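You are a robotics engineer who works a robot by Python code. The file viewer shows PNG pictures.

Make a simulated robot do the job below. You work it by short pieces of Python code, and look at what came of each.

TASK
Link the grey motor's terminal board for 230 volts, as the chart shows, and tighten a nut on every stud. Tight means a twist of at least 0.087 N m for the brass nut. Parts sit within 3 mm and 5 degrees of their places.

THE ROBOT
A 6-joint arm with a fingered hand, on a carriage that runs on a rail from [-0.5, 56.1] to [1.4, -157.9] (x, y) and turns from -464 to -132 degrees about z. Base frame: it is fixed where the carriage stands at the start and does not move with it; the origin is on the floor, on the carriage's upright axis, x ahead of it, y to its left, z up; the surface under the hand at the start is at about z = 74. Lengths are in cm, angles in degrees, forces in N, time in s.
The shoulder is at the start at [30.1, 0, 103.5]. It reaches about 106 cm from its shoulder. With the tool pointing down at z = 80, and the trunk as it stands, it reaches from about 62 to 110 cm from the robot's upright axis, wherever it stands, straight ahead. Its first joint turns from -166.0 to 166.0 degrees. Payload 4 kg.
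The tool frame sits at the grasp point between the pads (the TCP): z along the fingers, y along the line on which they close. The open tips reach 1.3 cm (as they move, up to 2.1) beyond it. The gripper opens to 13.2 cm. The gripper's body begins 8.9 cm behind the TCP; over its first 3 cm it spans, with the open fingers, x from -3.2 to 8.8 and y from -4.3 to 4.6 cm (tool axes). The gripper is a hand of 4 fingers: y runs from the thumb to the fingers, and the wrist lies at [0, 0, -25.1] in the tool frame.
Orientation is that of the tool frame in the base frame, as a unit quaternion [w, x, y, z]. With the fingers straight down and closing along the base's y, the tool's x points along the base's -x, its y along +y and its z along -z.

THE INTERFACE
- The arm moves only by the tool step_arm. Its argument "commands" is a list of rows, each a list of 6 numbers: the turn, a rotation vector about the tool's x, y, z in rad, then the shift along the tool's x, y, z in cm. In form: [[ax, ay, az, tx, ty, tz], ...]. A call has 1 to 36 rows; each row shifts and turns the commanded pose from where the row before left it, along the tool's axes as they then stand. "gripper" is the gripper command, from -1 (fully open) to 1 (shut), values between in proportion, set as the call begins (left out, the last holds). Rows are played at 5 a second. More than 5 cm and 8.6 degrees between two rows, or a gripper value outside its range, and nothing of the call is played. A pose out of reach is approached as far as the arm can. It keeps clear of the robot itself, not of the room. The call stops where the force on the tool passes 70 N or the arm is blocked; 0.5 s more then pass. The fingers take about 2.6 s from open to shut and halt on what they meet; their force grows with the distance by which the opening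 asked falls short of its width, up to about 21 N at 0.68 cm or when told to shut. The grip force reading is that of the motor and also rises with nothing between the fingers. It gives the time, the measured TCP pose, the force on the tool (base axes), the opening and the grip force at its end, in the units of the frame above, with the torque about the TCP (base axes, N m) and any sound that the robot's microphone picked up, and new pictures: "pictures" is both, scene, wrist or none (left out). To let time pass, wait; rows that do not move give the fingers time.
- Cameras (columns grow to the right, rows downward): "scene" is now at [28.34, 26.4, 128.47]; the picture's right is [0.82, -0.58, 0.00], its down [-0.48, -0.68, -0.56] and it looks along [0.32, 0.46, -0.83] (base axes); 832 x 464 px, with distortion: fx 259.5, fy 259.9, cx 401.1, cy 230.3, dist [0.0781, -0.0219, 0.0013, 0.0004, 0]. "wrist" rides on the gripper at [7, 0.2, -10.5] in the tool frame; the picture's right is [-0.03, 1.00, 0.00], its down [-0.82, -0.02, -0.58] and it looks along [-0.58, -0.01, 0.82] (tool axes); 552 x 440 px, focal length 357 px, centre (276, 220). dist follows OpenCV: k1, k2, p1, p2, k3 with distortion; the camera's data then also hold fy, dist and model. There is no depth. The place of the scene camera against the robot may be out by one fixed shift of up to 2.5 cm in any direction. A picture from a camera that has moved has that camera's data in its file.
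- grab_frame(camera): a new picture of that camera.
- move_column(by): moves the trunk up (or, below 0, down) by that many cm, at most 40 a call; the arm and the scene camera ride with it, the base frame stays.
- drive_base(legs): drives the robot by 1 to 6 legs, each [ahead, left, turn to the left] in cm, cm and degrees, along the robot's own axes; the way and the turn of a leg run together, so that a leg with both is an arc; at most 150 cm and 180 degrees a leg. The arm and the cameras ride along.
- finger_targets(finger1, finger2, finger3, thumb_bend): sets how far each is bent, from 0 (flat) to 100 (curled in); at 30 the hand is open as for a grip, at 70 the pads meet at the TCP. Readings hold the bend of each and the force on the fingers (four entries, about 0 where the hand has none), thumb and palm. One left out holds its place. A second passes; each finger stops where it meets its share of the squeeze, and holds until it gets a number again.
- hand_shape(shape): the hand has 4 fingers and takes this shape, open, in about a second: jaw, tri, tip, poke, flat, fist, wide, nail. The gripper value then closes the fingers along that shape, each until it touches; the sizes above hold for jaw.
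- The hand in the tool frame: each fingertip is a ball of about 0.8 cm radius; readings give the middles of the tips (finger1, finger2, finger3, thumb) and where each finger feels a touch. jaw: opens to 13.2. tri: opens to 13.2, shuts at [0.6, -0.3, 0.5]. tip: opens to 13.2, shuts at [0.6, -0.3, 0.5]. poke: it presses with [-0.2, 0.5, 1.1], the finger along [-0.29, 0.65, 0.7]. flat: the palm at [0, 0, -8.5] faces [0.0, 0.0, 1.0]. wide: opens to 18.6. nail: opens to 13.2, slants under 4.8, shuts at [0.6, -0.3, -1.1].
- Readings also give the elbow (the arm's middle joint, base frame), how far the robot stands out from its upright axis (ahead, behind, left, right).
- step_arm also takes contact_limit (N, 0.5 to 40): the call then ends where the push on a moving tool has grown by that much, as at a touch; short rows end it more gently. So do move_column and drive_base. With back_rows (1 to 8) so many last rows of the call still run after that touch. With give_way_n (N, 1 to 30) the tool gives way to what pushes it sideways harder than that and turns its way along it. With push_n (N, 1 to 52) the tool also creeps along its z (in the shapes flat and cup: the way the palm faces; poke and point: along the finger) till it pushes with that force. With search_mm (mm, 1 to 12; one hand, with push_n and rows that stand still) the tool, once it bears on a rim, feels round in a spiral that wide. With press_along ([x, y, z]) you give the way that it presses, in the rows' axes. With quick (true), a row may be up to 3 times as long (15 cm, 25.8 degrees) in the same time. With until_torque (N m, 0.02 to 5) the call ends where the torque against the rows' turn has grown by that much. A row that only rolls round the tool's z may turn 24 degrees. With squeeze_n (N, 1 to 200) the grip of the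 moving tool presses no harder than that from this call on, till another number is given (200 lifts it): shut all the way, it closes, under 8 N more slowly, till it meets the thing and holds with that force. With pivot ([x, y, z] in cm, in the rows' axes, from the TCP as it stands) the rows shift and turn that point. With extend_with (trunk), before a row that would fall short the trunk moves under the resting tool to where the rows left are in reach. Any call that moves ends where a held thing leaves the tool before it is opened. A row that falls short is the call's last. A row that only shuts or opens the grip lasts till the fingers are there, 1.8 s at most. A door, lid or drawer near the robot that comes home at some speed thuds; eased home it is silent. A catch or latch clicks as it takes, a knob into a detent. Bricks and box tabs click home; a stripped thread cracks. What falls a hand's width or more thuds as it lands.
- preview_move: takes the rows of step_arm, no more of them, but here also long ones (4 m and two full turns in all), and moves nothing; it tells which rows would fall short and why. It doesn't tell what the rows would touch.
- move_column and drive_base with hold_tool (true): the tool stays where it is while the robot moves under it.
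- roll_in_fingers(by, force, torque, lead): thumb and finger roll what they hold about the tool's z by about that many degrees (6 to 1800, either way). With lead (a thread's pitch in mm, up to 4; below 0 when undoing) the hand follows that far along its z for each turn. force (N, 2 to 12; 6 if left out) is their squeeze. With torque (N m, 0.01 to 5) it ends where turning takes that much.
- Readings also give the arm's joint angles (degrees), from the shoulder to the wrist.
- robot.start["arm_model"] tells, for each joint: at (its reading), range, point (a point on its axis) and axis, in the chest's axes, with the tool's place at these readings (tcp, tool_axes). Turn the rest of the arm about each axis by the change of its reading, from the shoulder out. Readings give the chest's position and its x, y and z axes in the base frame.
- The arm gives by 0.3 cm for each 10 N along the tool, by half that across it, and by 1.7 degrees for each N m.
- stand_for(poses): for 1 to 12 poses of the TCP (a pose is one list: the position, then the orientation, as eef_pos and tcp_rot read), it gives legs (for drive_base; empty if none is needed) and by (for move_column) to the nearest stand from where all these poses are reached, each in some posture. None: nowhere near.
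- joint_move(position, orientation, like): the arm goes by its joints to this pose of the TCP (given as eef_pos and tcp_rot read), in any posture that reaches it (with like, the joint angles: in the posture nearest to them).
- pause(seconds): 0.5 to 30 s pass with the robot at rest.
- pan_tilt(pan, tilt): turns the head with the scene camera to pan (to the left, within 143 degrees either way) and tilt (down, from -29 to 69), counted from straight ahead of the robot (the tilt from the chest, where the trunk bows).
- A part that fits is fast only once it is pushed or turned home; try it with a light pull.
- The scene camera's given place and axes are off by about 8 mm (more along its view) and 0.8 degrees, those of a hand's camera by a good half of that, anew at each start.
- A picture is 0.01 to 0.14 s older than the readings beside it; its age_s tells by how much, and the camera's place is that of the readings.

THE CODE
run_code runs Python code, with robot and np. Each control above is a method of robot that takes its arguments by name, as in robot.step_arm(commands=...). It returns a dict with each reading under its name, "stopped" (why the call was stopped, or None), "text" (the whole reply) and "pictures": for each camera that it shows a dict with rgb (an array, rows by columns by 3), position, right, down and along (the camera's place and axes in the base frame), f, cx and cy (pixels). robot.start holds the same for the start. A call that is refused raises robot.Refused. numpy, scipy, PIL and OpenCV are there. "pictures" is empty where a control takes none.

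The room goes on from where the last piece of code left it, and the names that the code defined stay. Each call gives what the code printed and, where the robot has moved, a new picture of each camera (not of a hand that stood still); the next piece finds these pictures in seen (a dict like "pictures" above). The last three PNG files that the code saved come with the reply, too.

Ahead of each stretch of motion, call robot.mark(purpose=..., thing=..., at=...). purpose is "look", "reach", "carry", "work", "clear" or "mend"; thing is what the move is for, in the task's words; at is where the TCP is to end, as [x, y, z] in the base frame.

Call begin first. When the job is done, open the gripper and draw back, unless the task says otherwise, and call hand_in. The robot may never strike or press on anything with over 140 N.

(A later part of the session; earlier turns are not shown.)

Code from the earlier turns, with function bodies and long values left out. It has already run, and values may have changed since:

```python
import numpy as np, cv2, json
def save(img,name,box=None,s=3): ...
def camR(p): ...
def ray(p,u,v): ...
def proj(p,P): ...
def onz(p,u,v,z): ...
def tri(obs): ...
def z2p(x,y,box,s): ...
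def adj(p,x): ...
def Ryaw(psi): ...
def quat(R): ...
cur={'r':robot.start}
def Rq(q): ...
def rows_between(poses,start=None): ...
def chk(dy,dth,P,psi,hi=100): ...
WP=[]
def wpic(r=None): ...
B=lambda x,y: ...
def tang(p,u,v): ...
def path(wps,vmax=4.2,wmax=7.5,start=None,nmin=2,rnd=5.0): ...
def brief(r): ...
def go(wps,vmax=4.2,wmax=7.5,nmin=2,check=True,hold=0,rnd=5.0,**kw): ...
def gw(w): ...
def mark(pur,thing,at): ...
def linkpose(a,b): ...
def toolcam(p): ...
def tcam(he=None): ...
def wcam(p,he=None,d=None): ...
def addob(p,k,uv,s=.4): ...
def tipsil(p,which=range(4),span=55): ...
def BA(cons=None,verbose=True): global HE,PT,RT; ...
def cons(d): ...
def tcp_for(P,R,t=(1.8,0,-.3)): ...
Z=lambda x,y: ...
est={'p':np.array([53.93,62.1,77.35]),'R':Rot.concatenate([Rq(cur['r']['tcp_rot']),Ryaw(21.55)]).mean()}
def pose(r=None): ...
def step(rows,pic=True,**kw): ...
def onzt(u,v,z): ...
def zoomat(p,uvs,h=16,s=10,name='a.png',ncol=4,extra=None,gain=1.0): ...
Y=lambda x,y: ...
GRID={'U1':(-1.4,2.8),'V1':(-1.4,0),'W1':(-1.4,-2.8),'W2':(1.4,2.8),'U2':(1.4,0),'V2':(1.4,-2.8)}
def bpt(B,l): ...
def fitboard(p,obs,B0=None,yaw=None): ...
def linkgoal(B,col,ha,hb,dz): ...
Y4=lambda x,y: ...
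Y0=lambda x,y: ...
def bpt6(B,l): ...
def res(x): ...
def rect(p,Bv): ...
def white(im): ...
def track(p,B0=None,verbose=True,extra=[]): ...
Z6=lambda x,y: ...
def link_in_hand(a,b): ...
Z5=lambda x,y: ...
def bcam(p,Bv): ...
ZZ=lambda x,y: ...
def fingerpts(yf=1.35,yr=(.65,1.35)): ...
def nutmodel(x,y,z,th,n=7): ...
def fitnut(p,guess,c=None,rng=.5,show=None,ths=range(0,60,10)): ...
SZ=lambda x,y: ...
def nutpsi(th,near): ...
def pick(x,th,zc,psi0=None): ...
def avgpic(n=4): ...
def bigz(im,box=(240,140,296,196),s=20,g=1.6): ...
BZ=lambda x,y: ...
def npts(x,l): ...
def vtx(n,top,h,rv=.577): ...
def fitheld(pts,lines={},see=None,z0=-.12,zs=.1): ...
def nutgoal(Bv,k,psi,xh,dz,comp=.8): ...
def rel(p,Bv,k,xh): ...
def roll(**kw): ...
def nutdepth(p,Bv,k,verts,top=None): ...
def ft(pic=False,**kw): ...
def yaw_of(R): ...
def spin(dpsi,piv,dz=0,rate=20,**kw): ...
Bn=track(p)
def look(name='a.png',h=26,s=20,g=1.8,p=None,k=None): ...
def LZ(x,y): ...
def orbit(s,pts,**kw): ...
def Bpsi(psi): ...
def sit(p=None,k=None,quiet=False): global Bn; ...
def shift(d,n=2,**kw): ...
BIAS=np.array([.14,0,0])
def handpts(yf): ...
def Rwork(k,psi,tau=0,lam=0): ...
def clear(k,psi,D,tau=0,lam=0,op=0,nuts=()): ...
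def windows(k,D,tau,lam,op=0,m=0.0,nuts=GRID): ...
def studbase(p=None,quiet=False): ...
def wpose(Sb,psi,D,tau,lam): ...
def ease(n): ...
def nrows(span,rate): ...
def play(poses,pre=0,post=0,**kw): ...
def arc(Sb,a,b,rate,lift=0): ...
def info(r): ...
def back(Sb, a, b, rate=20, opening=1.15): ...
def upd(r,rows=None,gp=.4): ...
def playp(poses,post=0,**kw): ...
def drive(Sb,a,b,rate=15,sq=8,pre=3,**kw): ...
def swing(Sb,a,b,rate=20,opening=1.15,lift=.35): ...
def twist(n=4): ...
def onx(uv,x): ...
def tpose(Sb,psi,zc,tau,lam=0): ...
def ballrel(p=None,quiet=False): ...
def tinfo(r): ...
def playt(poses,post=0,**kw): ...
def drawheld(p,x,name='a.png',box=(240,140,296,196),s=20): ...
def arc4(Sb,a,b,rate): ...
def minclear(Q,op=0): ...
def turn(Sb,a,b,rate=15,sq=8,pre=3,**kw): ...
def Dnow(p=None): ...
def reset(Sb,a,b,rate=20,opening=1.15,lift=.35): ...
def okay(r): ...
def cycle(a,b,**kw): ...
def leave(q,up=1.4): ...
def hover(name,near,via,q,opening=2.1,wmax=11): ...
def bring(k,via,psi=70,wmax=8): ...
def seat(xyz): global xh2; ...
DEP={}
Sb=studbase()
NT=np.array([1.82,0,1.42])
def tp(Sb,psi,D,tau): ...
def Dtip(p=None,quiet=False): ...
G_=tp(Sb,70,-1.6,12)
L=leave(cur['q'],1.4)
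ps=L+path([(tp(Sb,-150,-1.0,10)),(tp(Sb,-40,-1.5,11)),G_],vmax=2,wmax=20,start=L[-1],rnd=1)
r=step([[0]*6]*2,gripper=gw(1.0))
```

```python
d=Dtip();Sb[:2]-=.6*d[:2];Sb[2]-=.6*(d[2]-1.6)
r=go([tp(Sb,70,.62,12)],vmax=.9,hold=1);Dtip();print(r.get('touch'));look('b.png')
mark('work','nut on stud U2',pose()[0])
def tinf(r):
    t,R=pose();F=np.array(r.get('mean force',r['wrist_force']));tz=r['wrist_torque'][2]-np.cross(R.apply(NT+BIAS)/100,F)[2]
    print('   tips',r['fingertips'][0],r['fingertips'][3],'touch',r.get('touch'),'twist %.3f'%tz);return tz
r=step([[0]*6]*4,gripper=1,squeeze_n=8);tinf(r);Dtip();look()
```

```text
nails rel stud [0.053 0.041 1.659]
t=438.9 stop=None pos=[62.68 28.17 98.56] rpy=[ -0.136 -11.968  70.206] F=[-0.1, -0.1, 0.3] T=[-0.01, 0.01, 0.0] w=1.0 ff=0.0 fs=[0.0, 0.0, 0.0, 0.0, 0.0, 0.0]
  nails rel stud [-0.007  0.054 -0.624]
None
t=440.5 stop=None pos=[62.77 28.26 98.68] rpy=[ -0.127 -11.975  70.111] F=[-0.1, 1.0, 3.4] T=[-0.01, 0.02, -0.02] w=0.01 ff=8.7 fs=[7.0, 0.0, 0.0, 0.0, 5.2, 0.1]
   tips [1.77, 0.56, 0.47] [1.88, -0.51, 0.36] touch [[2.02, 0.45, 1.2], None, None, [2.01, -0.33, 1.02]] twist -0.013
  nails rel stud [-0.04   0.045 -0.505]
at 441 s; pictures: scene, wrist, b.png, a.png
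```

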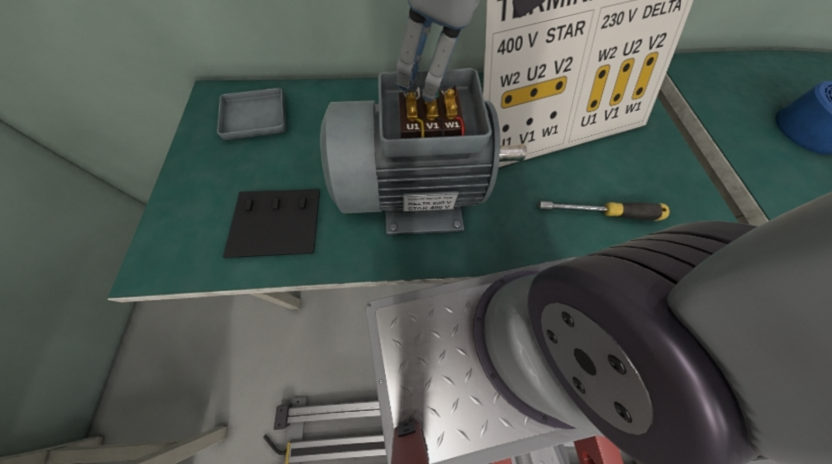

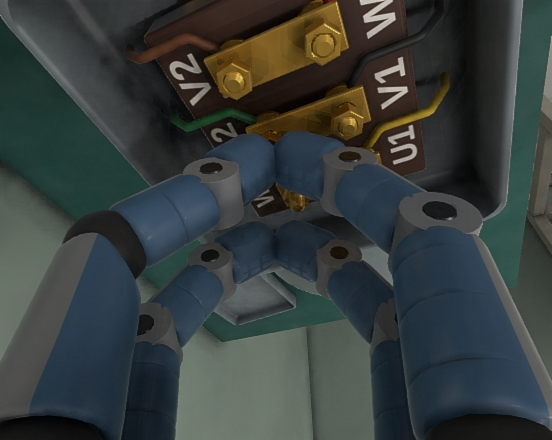

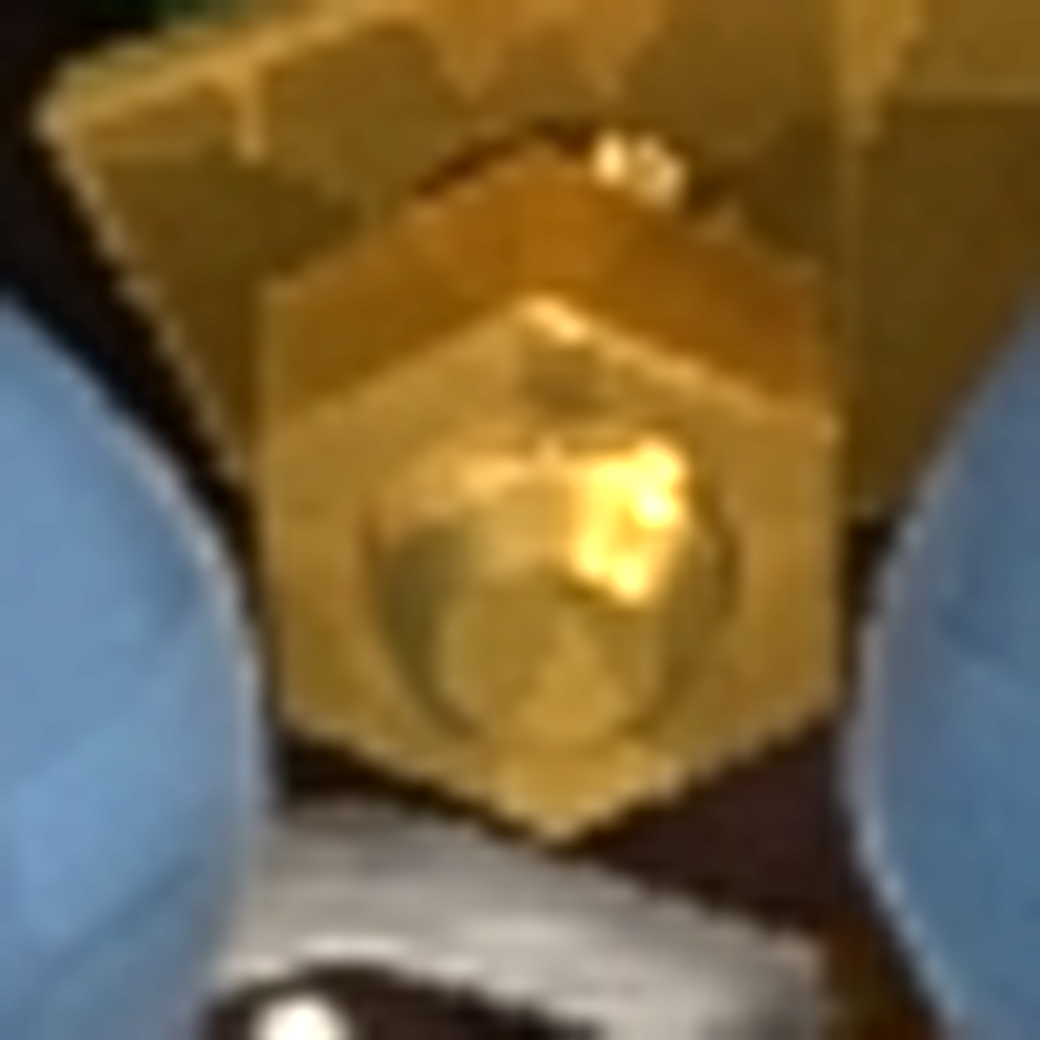

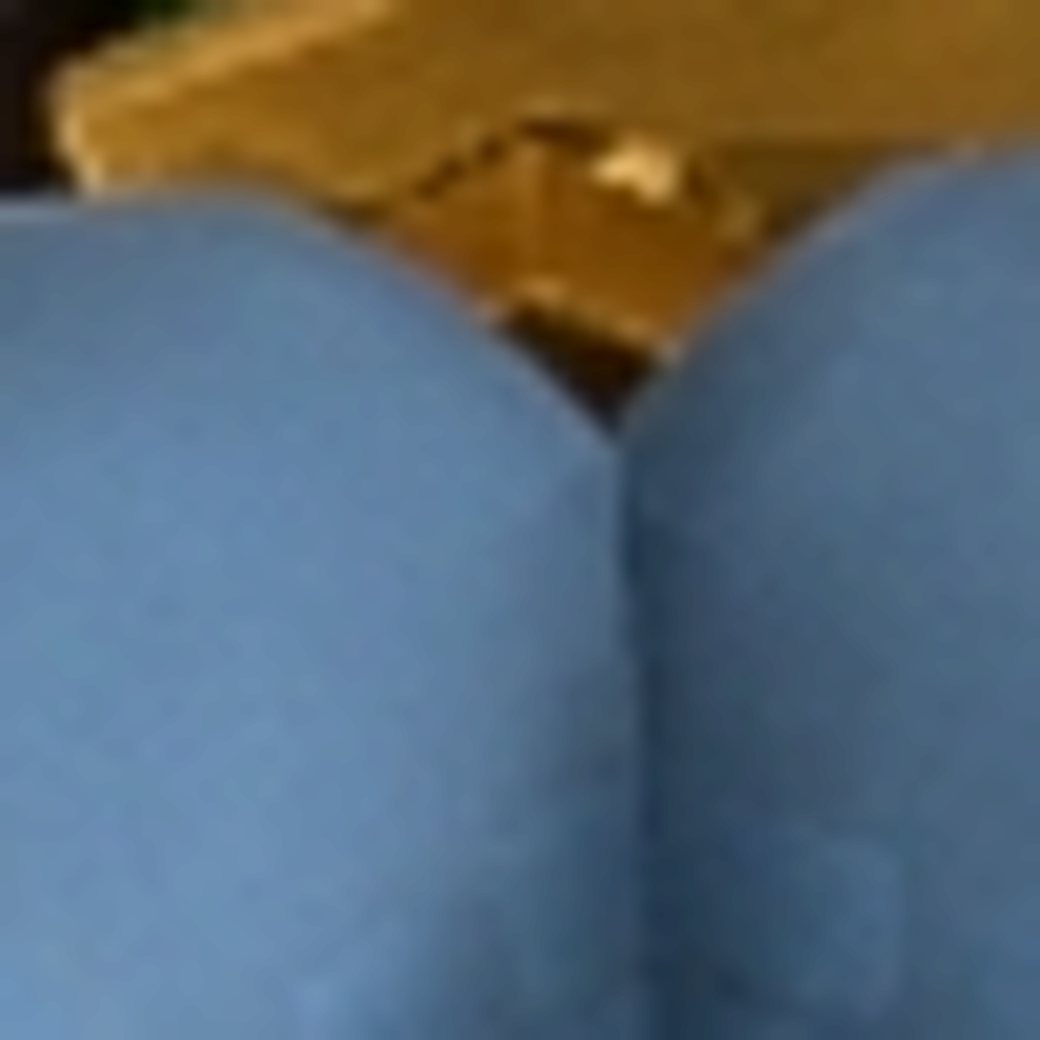

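```python
def playn(poses,post=0,**kw):
    pv=NT+BIAS;p,R=pose()
    rows=rows_between([(q+Rq_.apply(pv),Rq_) for q,Rq_ in poses],start=(p+R.apply(pv),R))+[[0]*6]*post
    r=robot.step_arm(commands=rows,pivot=[float(a) for a in pv],pictures='wrist',**kw);cur['r']=r
    est['p'],est['R']=poses[-1] if r['stopped'] is None else pose(r)
    brief(r);w=wpic(r);w['tp']=pose();return r
def tturn(a,b,rate=15,sq=8,pre=3,post=0,**kw):
    """a,b=(psi,D,tau)"""
    a=np.array(a,float);b=np.array(b,float);Q=np.array([a+(b-a)*u for u in ease(nrows(b[0]-a[0],rate))])
    r=playn([tp(Sb,*a)]*pre+[tp(Sb,*q) for q in Q],post=post,quick=rate>8.5,gripper=1,squeeze_n=sq,**kw);cur['tz']=tinf(r);cur['q']=b
    if r['stopped'] is not None:
        y=yaw_of(pose()[1]);y=y+360*np.round((Q[:,0].mean()-y)/360);cur['q']=Q[np.abs(Q[:,0]-y).argmin()].copy();cur['q'][0]=y
    return r
def treset(b,rate=20,opening=1.0,lift=.35):
    a=np.array(cur['q'],float);b=np.array(b,float);n=max(4,nrows(b[0]-a[0],rate));Q=[a,a-[0,lift*.6,0]]
    for i,u in enumerate(ease(n)):
        q=a+(b-a)*u;q[1]-=lift*min(1,(n-1-i)/2.0);Q.append(q)
    r=play([tp(Sb,*q) for q in Q],pre=1,quick=True,gripper=gw(opening));cur['q']=b;cur['Wopen']=WP[-1];d=Dtip();cur['Bopen']=Bn.copy()
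    if r.get('touch'):print('   touch',r['touch'])
    elif d is not None:
        Sb[:2]-=np.clip(.4*d[:2],-.1,.1);Sb[2]-=np.clip(.6*(d[2]+b[1]),-.2,.2)
    return r
r=tturn((70,.68,12),(-230,.76,13),pre=1);Dtip();look()
```

```text
t=445.8 stop=None pos=[61.05 27.78 98.71] rpy=[ -0.05  -12.843 129.61 ] F=[-1.1, -0.6, 2.9] T=[-0.06, -0.01, 0.01] w=0.02 ff=8.2 fs=[7.7, 0.0, 0.0, 0.1, 6.5, 0.1]
   tips [1.77, 0.56, 0.47] [1.8, -0.54, 0.37] touch [[1.88, 0.41, 1.26], None, None, [2.0, -0.36, 0.95]] twist 0.030
  nails rel stud [-0.046 -0.029 -0.558]
at 446 s; pictures: scene, wrist, a.png
```

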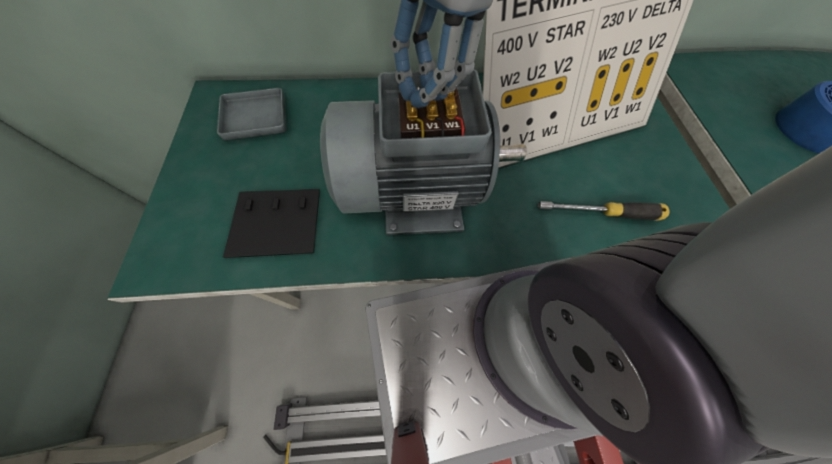

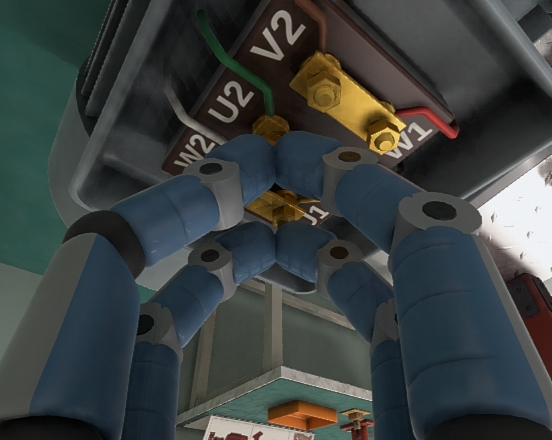

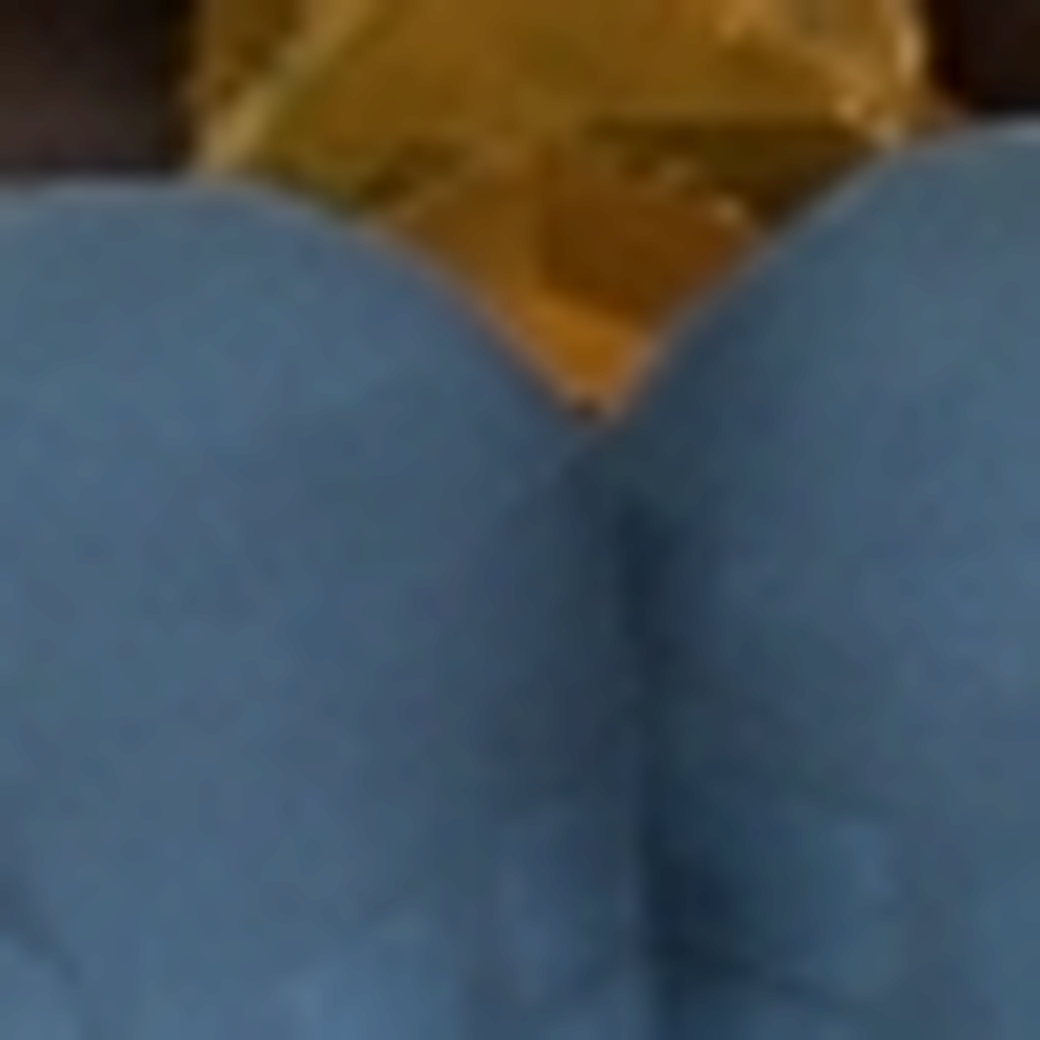

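```python
W_prev=WP[-3];print(W_prev['tp'][0]);sit(W_prev,quiet=True);look('c.png',p=W_prev)
nutdepth(W_prev,Bn,'U2',[LZ(540,297),LZ(835,425),LZ(832,712),LZ(552,845),LZ(280,722),LZ(262,438)],LZ(550,660))
r=treset((70,.72,13.5));look()
```

```text
[62.514 28.061 98.55 ]
nut top z -0.237 flat normal 38.5 rms 0.31 off [0.512 0.603]
t=450.7 stop=None pos=[62.67 28.07 98.6 ] rpy=[  0.019 -13.604  69.906] F=[0.7, 0.6, 0.6] T=[0.05, -0.02, -0.03] w=1.01 ff=0.1 fs=[0.0, 0.0, 0.1, 0.0, 0.1, 0.0]
  nails rel stud [-0.072  0.013 -0.677]
at 451 s; pictures: scene, wrist, c.png, a.png
```

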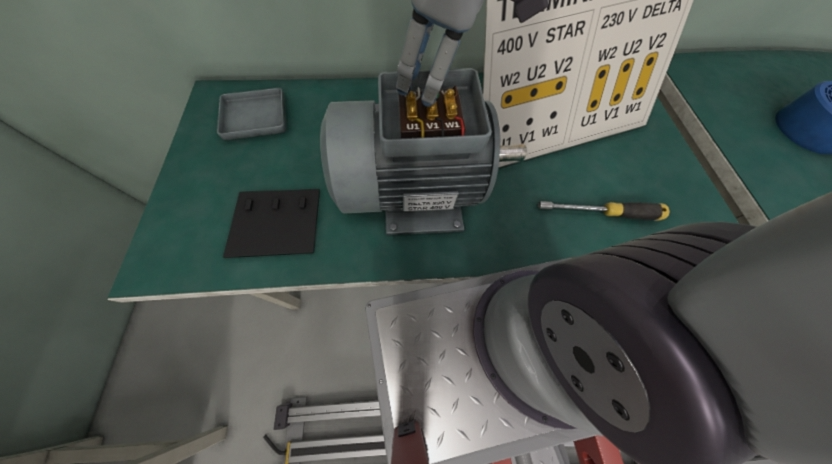

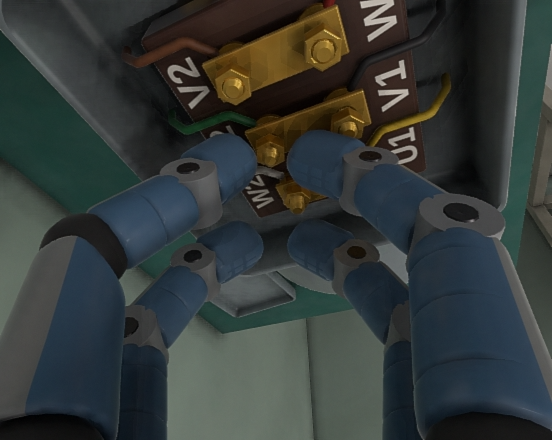

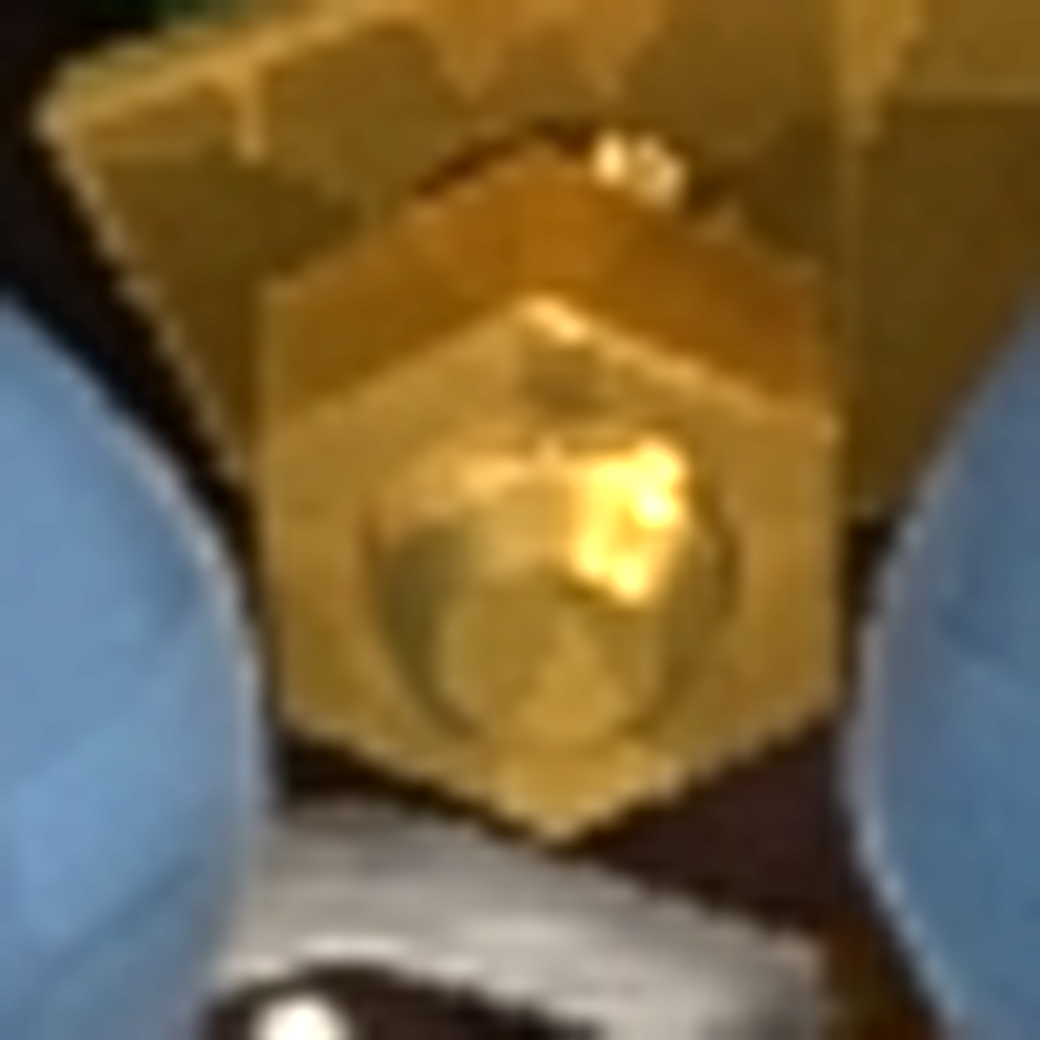

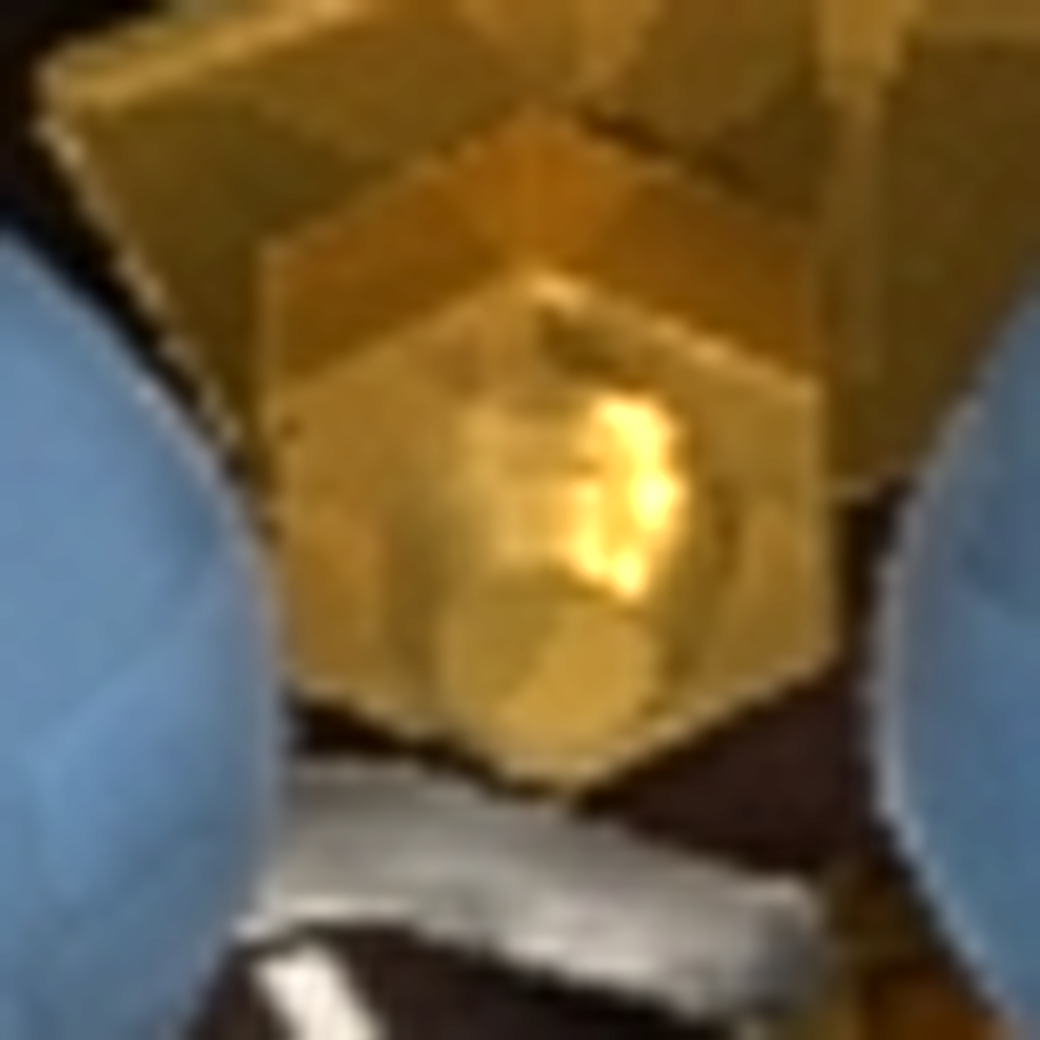

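```python
nutdepth(WP[-1],Bn,'U2',[LZ(535,265),LZ(820,385),LZ(835,660),LZ(560,800),LZ(285,680),LZ(265,395)],LZ(548,660))
def tok(r): return r['stopped'] is None and abs(cur['tz'])<.09 and np.linalg.norm(r['wrist_force'])<10 and r['finger_force']>3
r=tturn((70,.78,13.5),(-230,.86,14));Dtip()
if tok(r):
    treset((70,.78,14.5));look('b.png')
    r=tturn((70,.86,14.5),(-230,.93,15));Dtip();look()
```

```text
nut top z -0.346 flat normal 39.2 rms 0.42 off [0.662 0.82 ]
t=456.8 stop=None pos=[61.22 27.77 98.59] rpy=[ -0.101 -13.872 129.825] F=[-0.1, -1.5, 2.6] T=[-0.06, -0.05, 0.03] w=0.0 ff=8.6 fs=[7.4, 0.0, 0.0, 0.1, 6.4, 0.1]
   tips [1.76, 0.75, 0.39] [1.76, -0.36, 0.4] touch [[1.76, 0.46, 1.3], None, None, [1.96, -0.39, 1.12]] twist 0.046
  nails rel stud [ 0.019 -0.016 -0.655]
t=462.0 stop=None pos=[62.79 28.19 98.7 ] rpy=[  0.02  -14.593  69.972] F=[0.2, -0.1, -1.1] T=[-0.02, -0.03, -0.03] w=0.86 ff=0.0 fs=[0.1, 0.0, 0.0, 0.0, 0.0, 0.0]
  nails rel stud [ 0.052  0.092 -0.608]
t=467.4 stop=None pos=[61.21 27.71 98.59] rpy=[  0.097 -14.551 129.751] F=[-0.3, -2.4, 5.2] T=[-0.12, -0.03, -0.04] w=0.02 ff=5.4 fs=[6.4, 0.0, 0.1, 0.1, 5.7, 0.0]
   tips [1.8, 0.71, 0.53] [1.84, -0.54, 0.44] touch [[1.82, 0.51, 1.45], None, None, [1.82, -0.25, 0.79]] twist -0.013
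  nails rel stud [ 0.038 -0.1   -0.634]
at 467 s; pictures: scene, wrist, b.png, a.png
```

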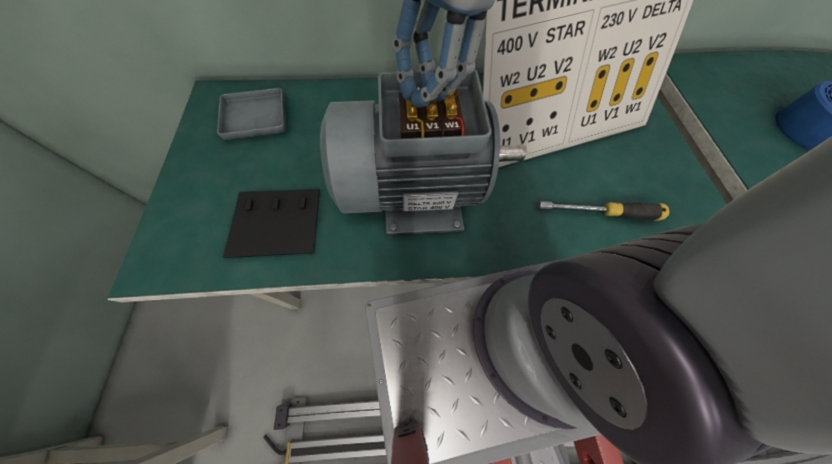

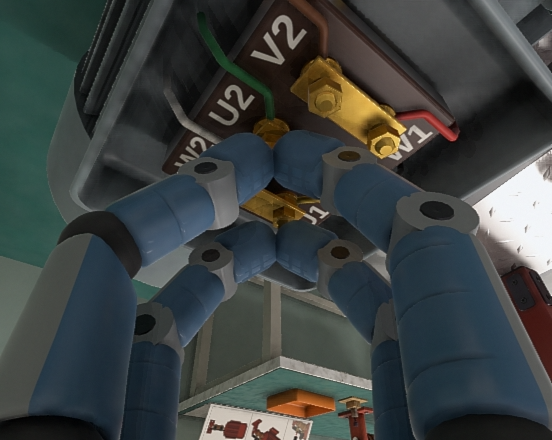

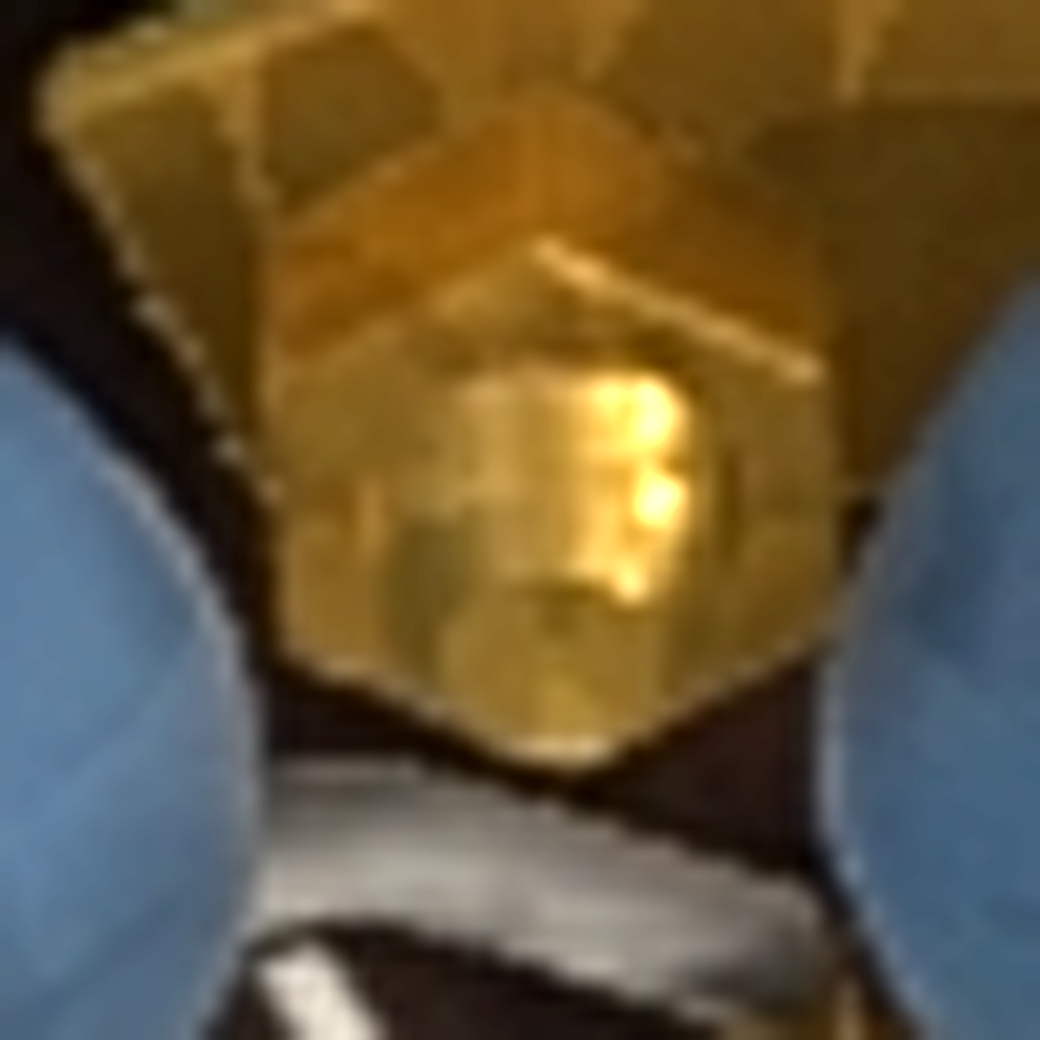

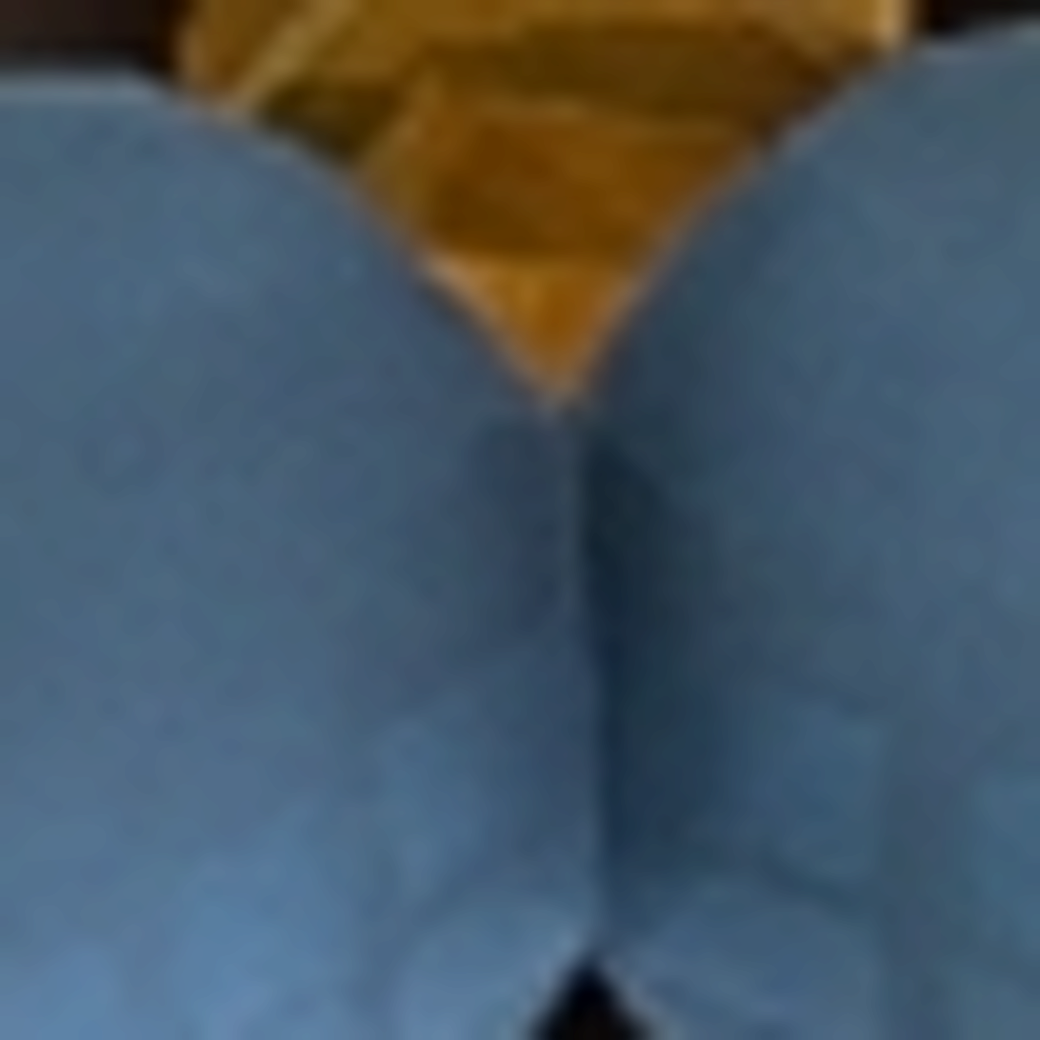

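```python
r=treset((87,.88,15));look()
```

```text
t=473.3 stop=None pos=[62.38 28.27 98.8 ] rpy=[  0.07  -14.497  81.732] F=[0.4, -0.4, 0.9] T=[0.0, 0.02, -0.04] w=0.98 ff=0.0 fs=[0.1, 0.0, 0.0, 0.1, 0.0, 0.0]
  nails rel stud [-0.023  0.08  -0.53 ]
at 473 s; pictures: scene, wrist, a.png
```

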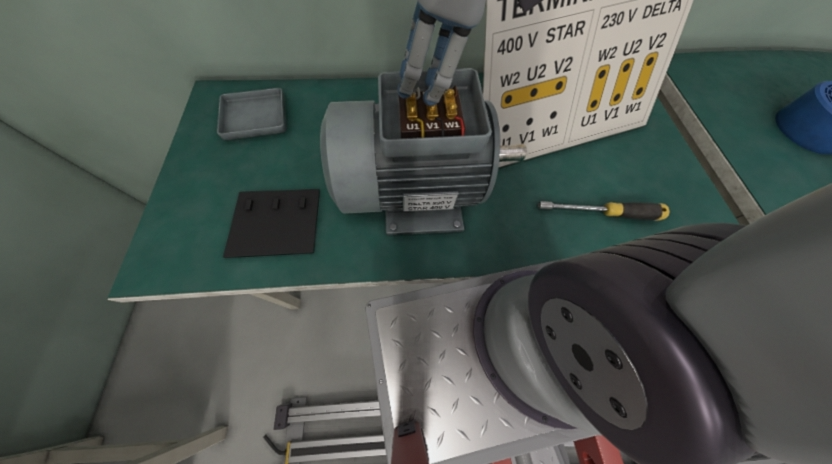

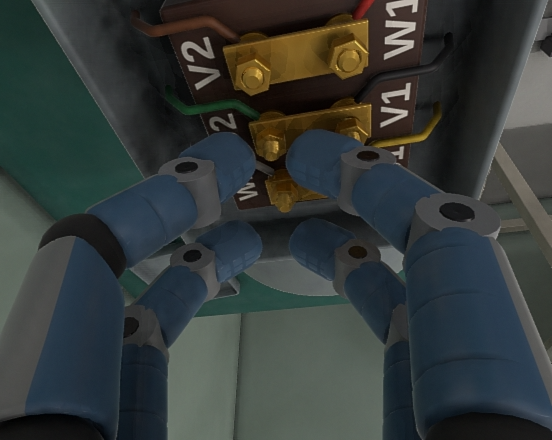

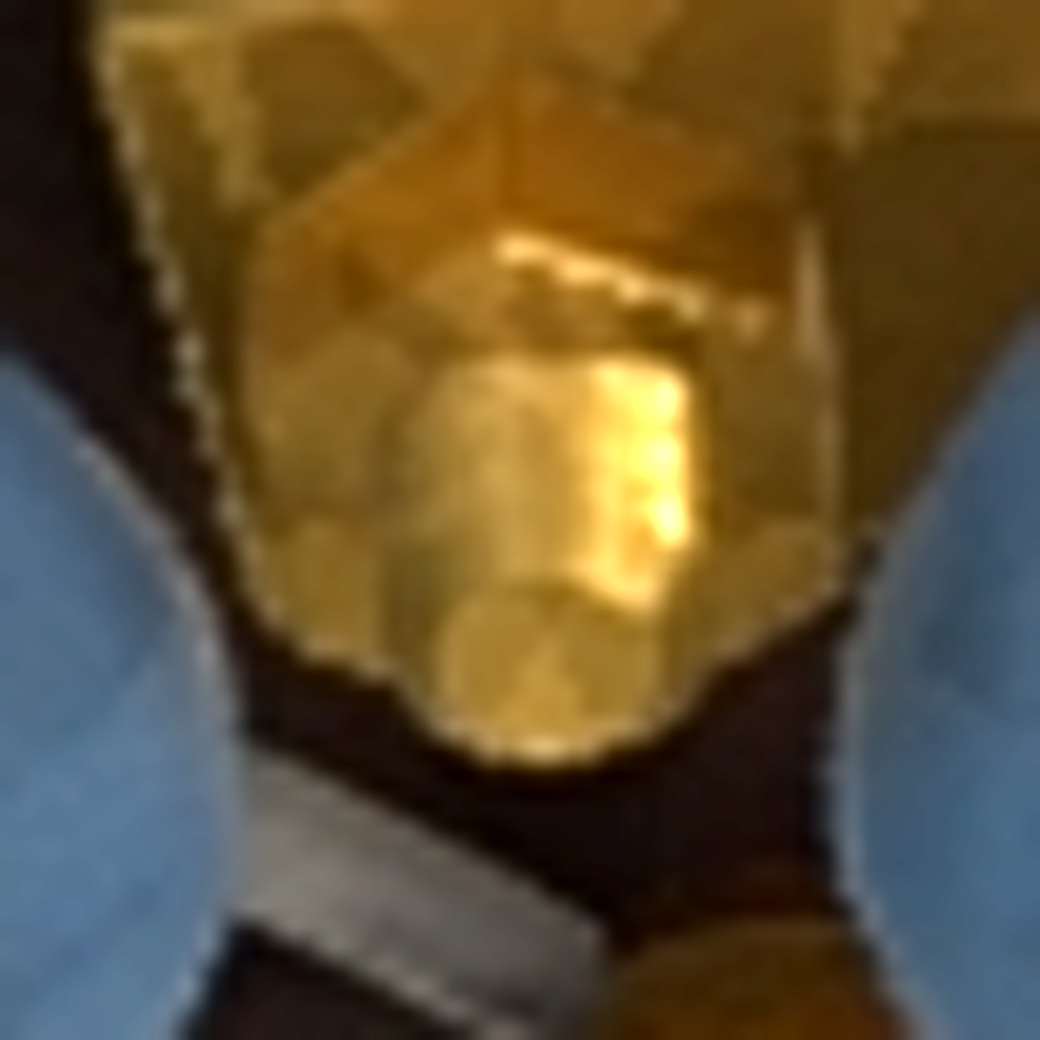

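```python
r=cur['r'];print(r['text'][:400],r['joint angles'],r.get("joints allow a turn about the tool's z of"))
est['p'],est['R']=pose(r);WP[-1]['tp']=pose();d=Dtip();Sb=studbase();print(Sb)
xn=nutdepth(WP[-1],Bn,'U2',[LZ(500,238),LZ(810,335),LZ(845,592),LZ(300,655)],LZ(550,668))
```

```text
clock: 473.3
eef_pos: [62.38, 28.27, 98.8]
tcp_rot: [0.095, -0.649, 0.75, 0.083]
wrist_force: [0.4, -0.4, 0.9]
wrist_torque: [0.0, 0.02, -0.04]
grip_width: 0.98
finger_force: 0.0
shape: tip
bend: [67.0, 67.0, 67.0, 67.0]
finger forces: [0.1, 0.0, 0.0, 0.1, 0.0, 0.0]
fingertips: [[1.79, 1.23, 0.47], [-1.88, 1.35, 0.5], [-1.81, -1.32, 0.65], [1.84, -1.28, 0.46]]
joint angles: [-3.8, -1.7, 0.0, 135.0 [-3.8, -1.7, 0.0, 135.0, 19.8, 42.9, -172.1] [340.0, 0.0]
  nails rel stud [-0.012  0.084 -0.53 ]
  stud in tool [ 1.766 -0.023  0.887] board [60.788 26.786 97.5    0.361]
[62.169 26.661 97.465]
nut top z -0.468 flat normal 57.4 rms 0.19 off [0.471 0.816]
at 473 s; pictures: none, as the robot has not moved
```

```python
Sb[2]=97.44
r=play([tp(Sb,80,.7,15),tp(Sb,79,.85,15)],post=1);d=Dtip();print(r.get('touch'),pose()[0],yaw_of(pose()[1]))
```

```text
t=474.0 stop=None pos=[62.46 28.16 98.4 ] rpy=[ -0.513 -15.075  79.013] F=[-0.1, 0.6, 1.4] T=[-0.03, 0.02, 0.02] w=0.99 ff=0.0 fs=[0.8, 0.1, 0.0, 0.0, 0.0, 0.0]
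  nails rel stud [ 0.031  0.006 -0.872]
[[2.33, 1.07, 1.38], None, None, None] [62.46  28.158 98.469] 79.00000000000001
at 474 s; pictures: scene, wrist
```

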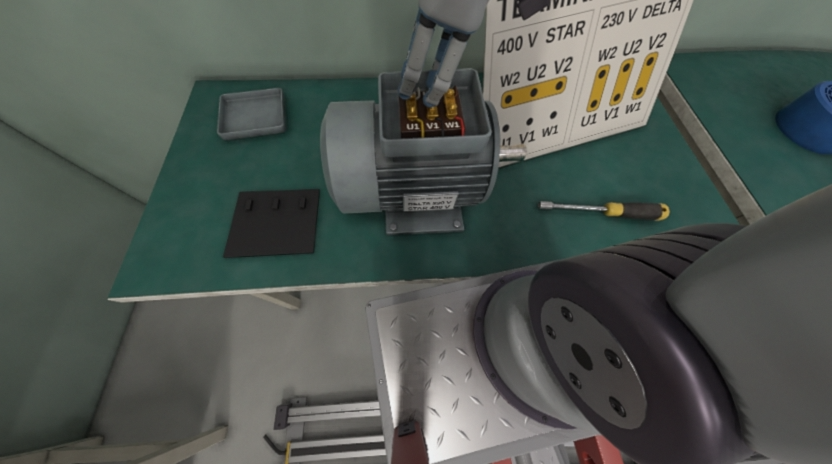

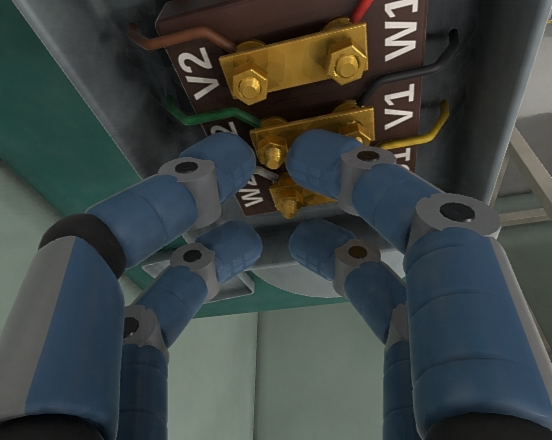

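```python
def tturn(a,b,rate=15,sq=8,pre=3,post=0,push=0,**kw):
    """a,b=(psi,D,tau); push: extra depth once the fingers are shut"""
    a=np.array(a,float);b=np.array(b,float);e=np.array([0,push,0]);Q=np.array([a+(b-a)*u+e for u in ease(nrows(b[0]-a[0],rate))])
    r=playn([tp(Sb,*(a+e*(i>=2))) for i in range(pre)]+[tp(Sb,*q) for q in Q],post=post,quick=rate>8.5,gripper=1,squeeze_n=sq,**kw);cur['tz']=tinf(r);cur['q']=b.copy()
    if r['stopped'] is not None:
        y=yaw_of(pose()[1]);y=y+360*np.round((Q[:,0].mean()-y)/360);cur['q']=Q[np.abs(Q[:,0]-y).argmin()]-e;cur['q'][0]=y
    return r
r=tturn((79,.82,15),(-230,.9,15),sq=15,pre=4,push=.16,until_torque=.14);Dtip();look();print(cur['q'])
```

```text
t=479.8 stop=None pos=[61.29 27.78 98.58] rpy=[ -0.09  -14.604 130.397] F=[3.4, -2.4, 7.3] T=[-0.14, -0.08, 0.04] w=0.08 ff=4.5 fs=[9.2, 0.0, 0.0, 0.0, 6.3, 0.1]
   tips [1.8, 0.77, 0.54] [1.78, -0.67, 0.41] touch [[1.78, 0.61, 1.28], None, None, [1.67, -0.2, 0.76]] twist 0.024
  nails rel stud [ 0.18  -0.07  -0.745]
[-230.     0.9   15. ]
at 480 s; pictures: scene, wrist, a.png
```

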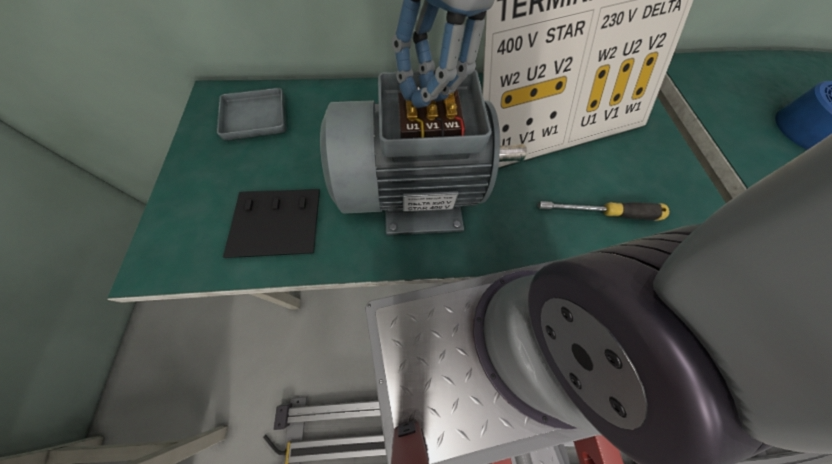

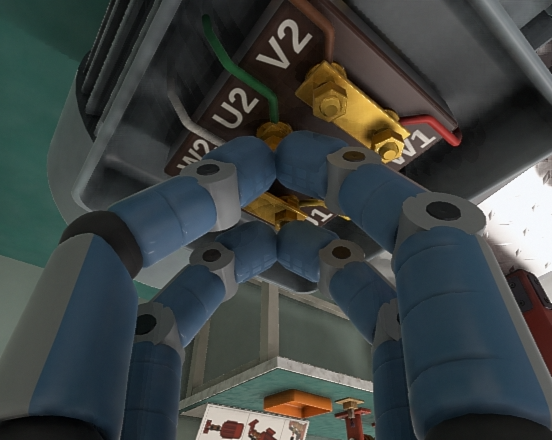

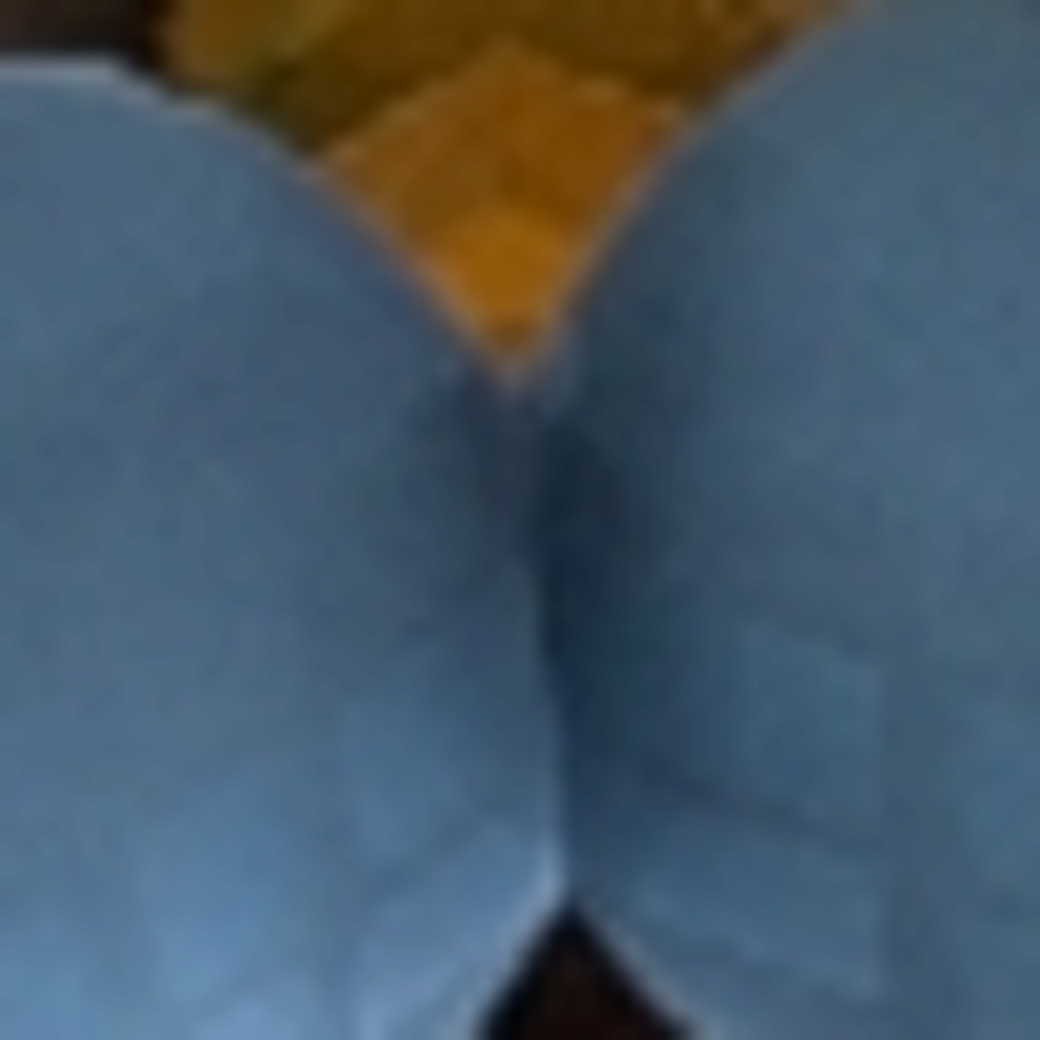

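```python
Sb[:2]-=np.array([.08,-.02])
r=treset((14,.9,2),lift=.65);look()
```

```text
t=485.4 stop=None pos=[63.88 26.97 98.02] rpy=[ 0.04  -2.431 14.363] F=[-0.7, -0.4, 0.0] T=[0.02, 0.0, -0.03] w=0.89 ff=0.1 fs=[0.0, 0.1, 0.1, 0.0, 0.0, 0.0]
  nails rel stud [-0.062 -0.018 -0.864]
at 485 s; pictures: scene, wrist, a.png
```

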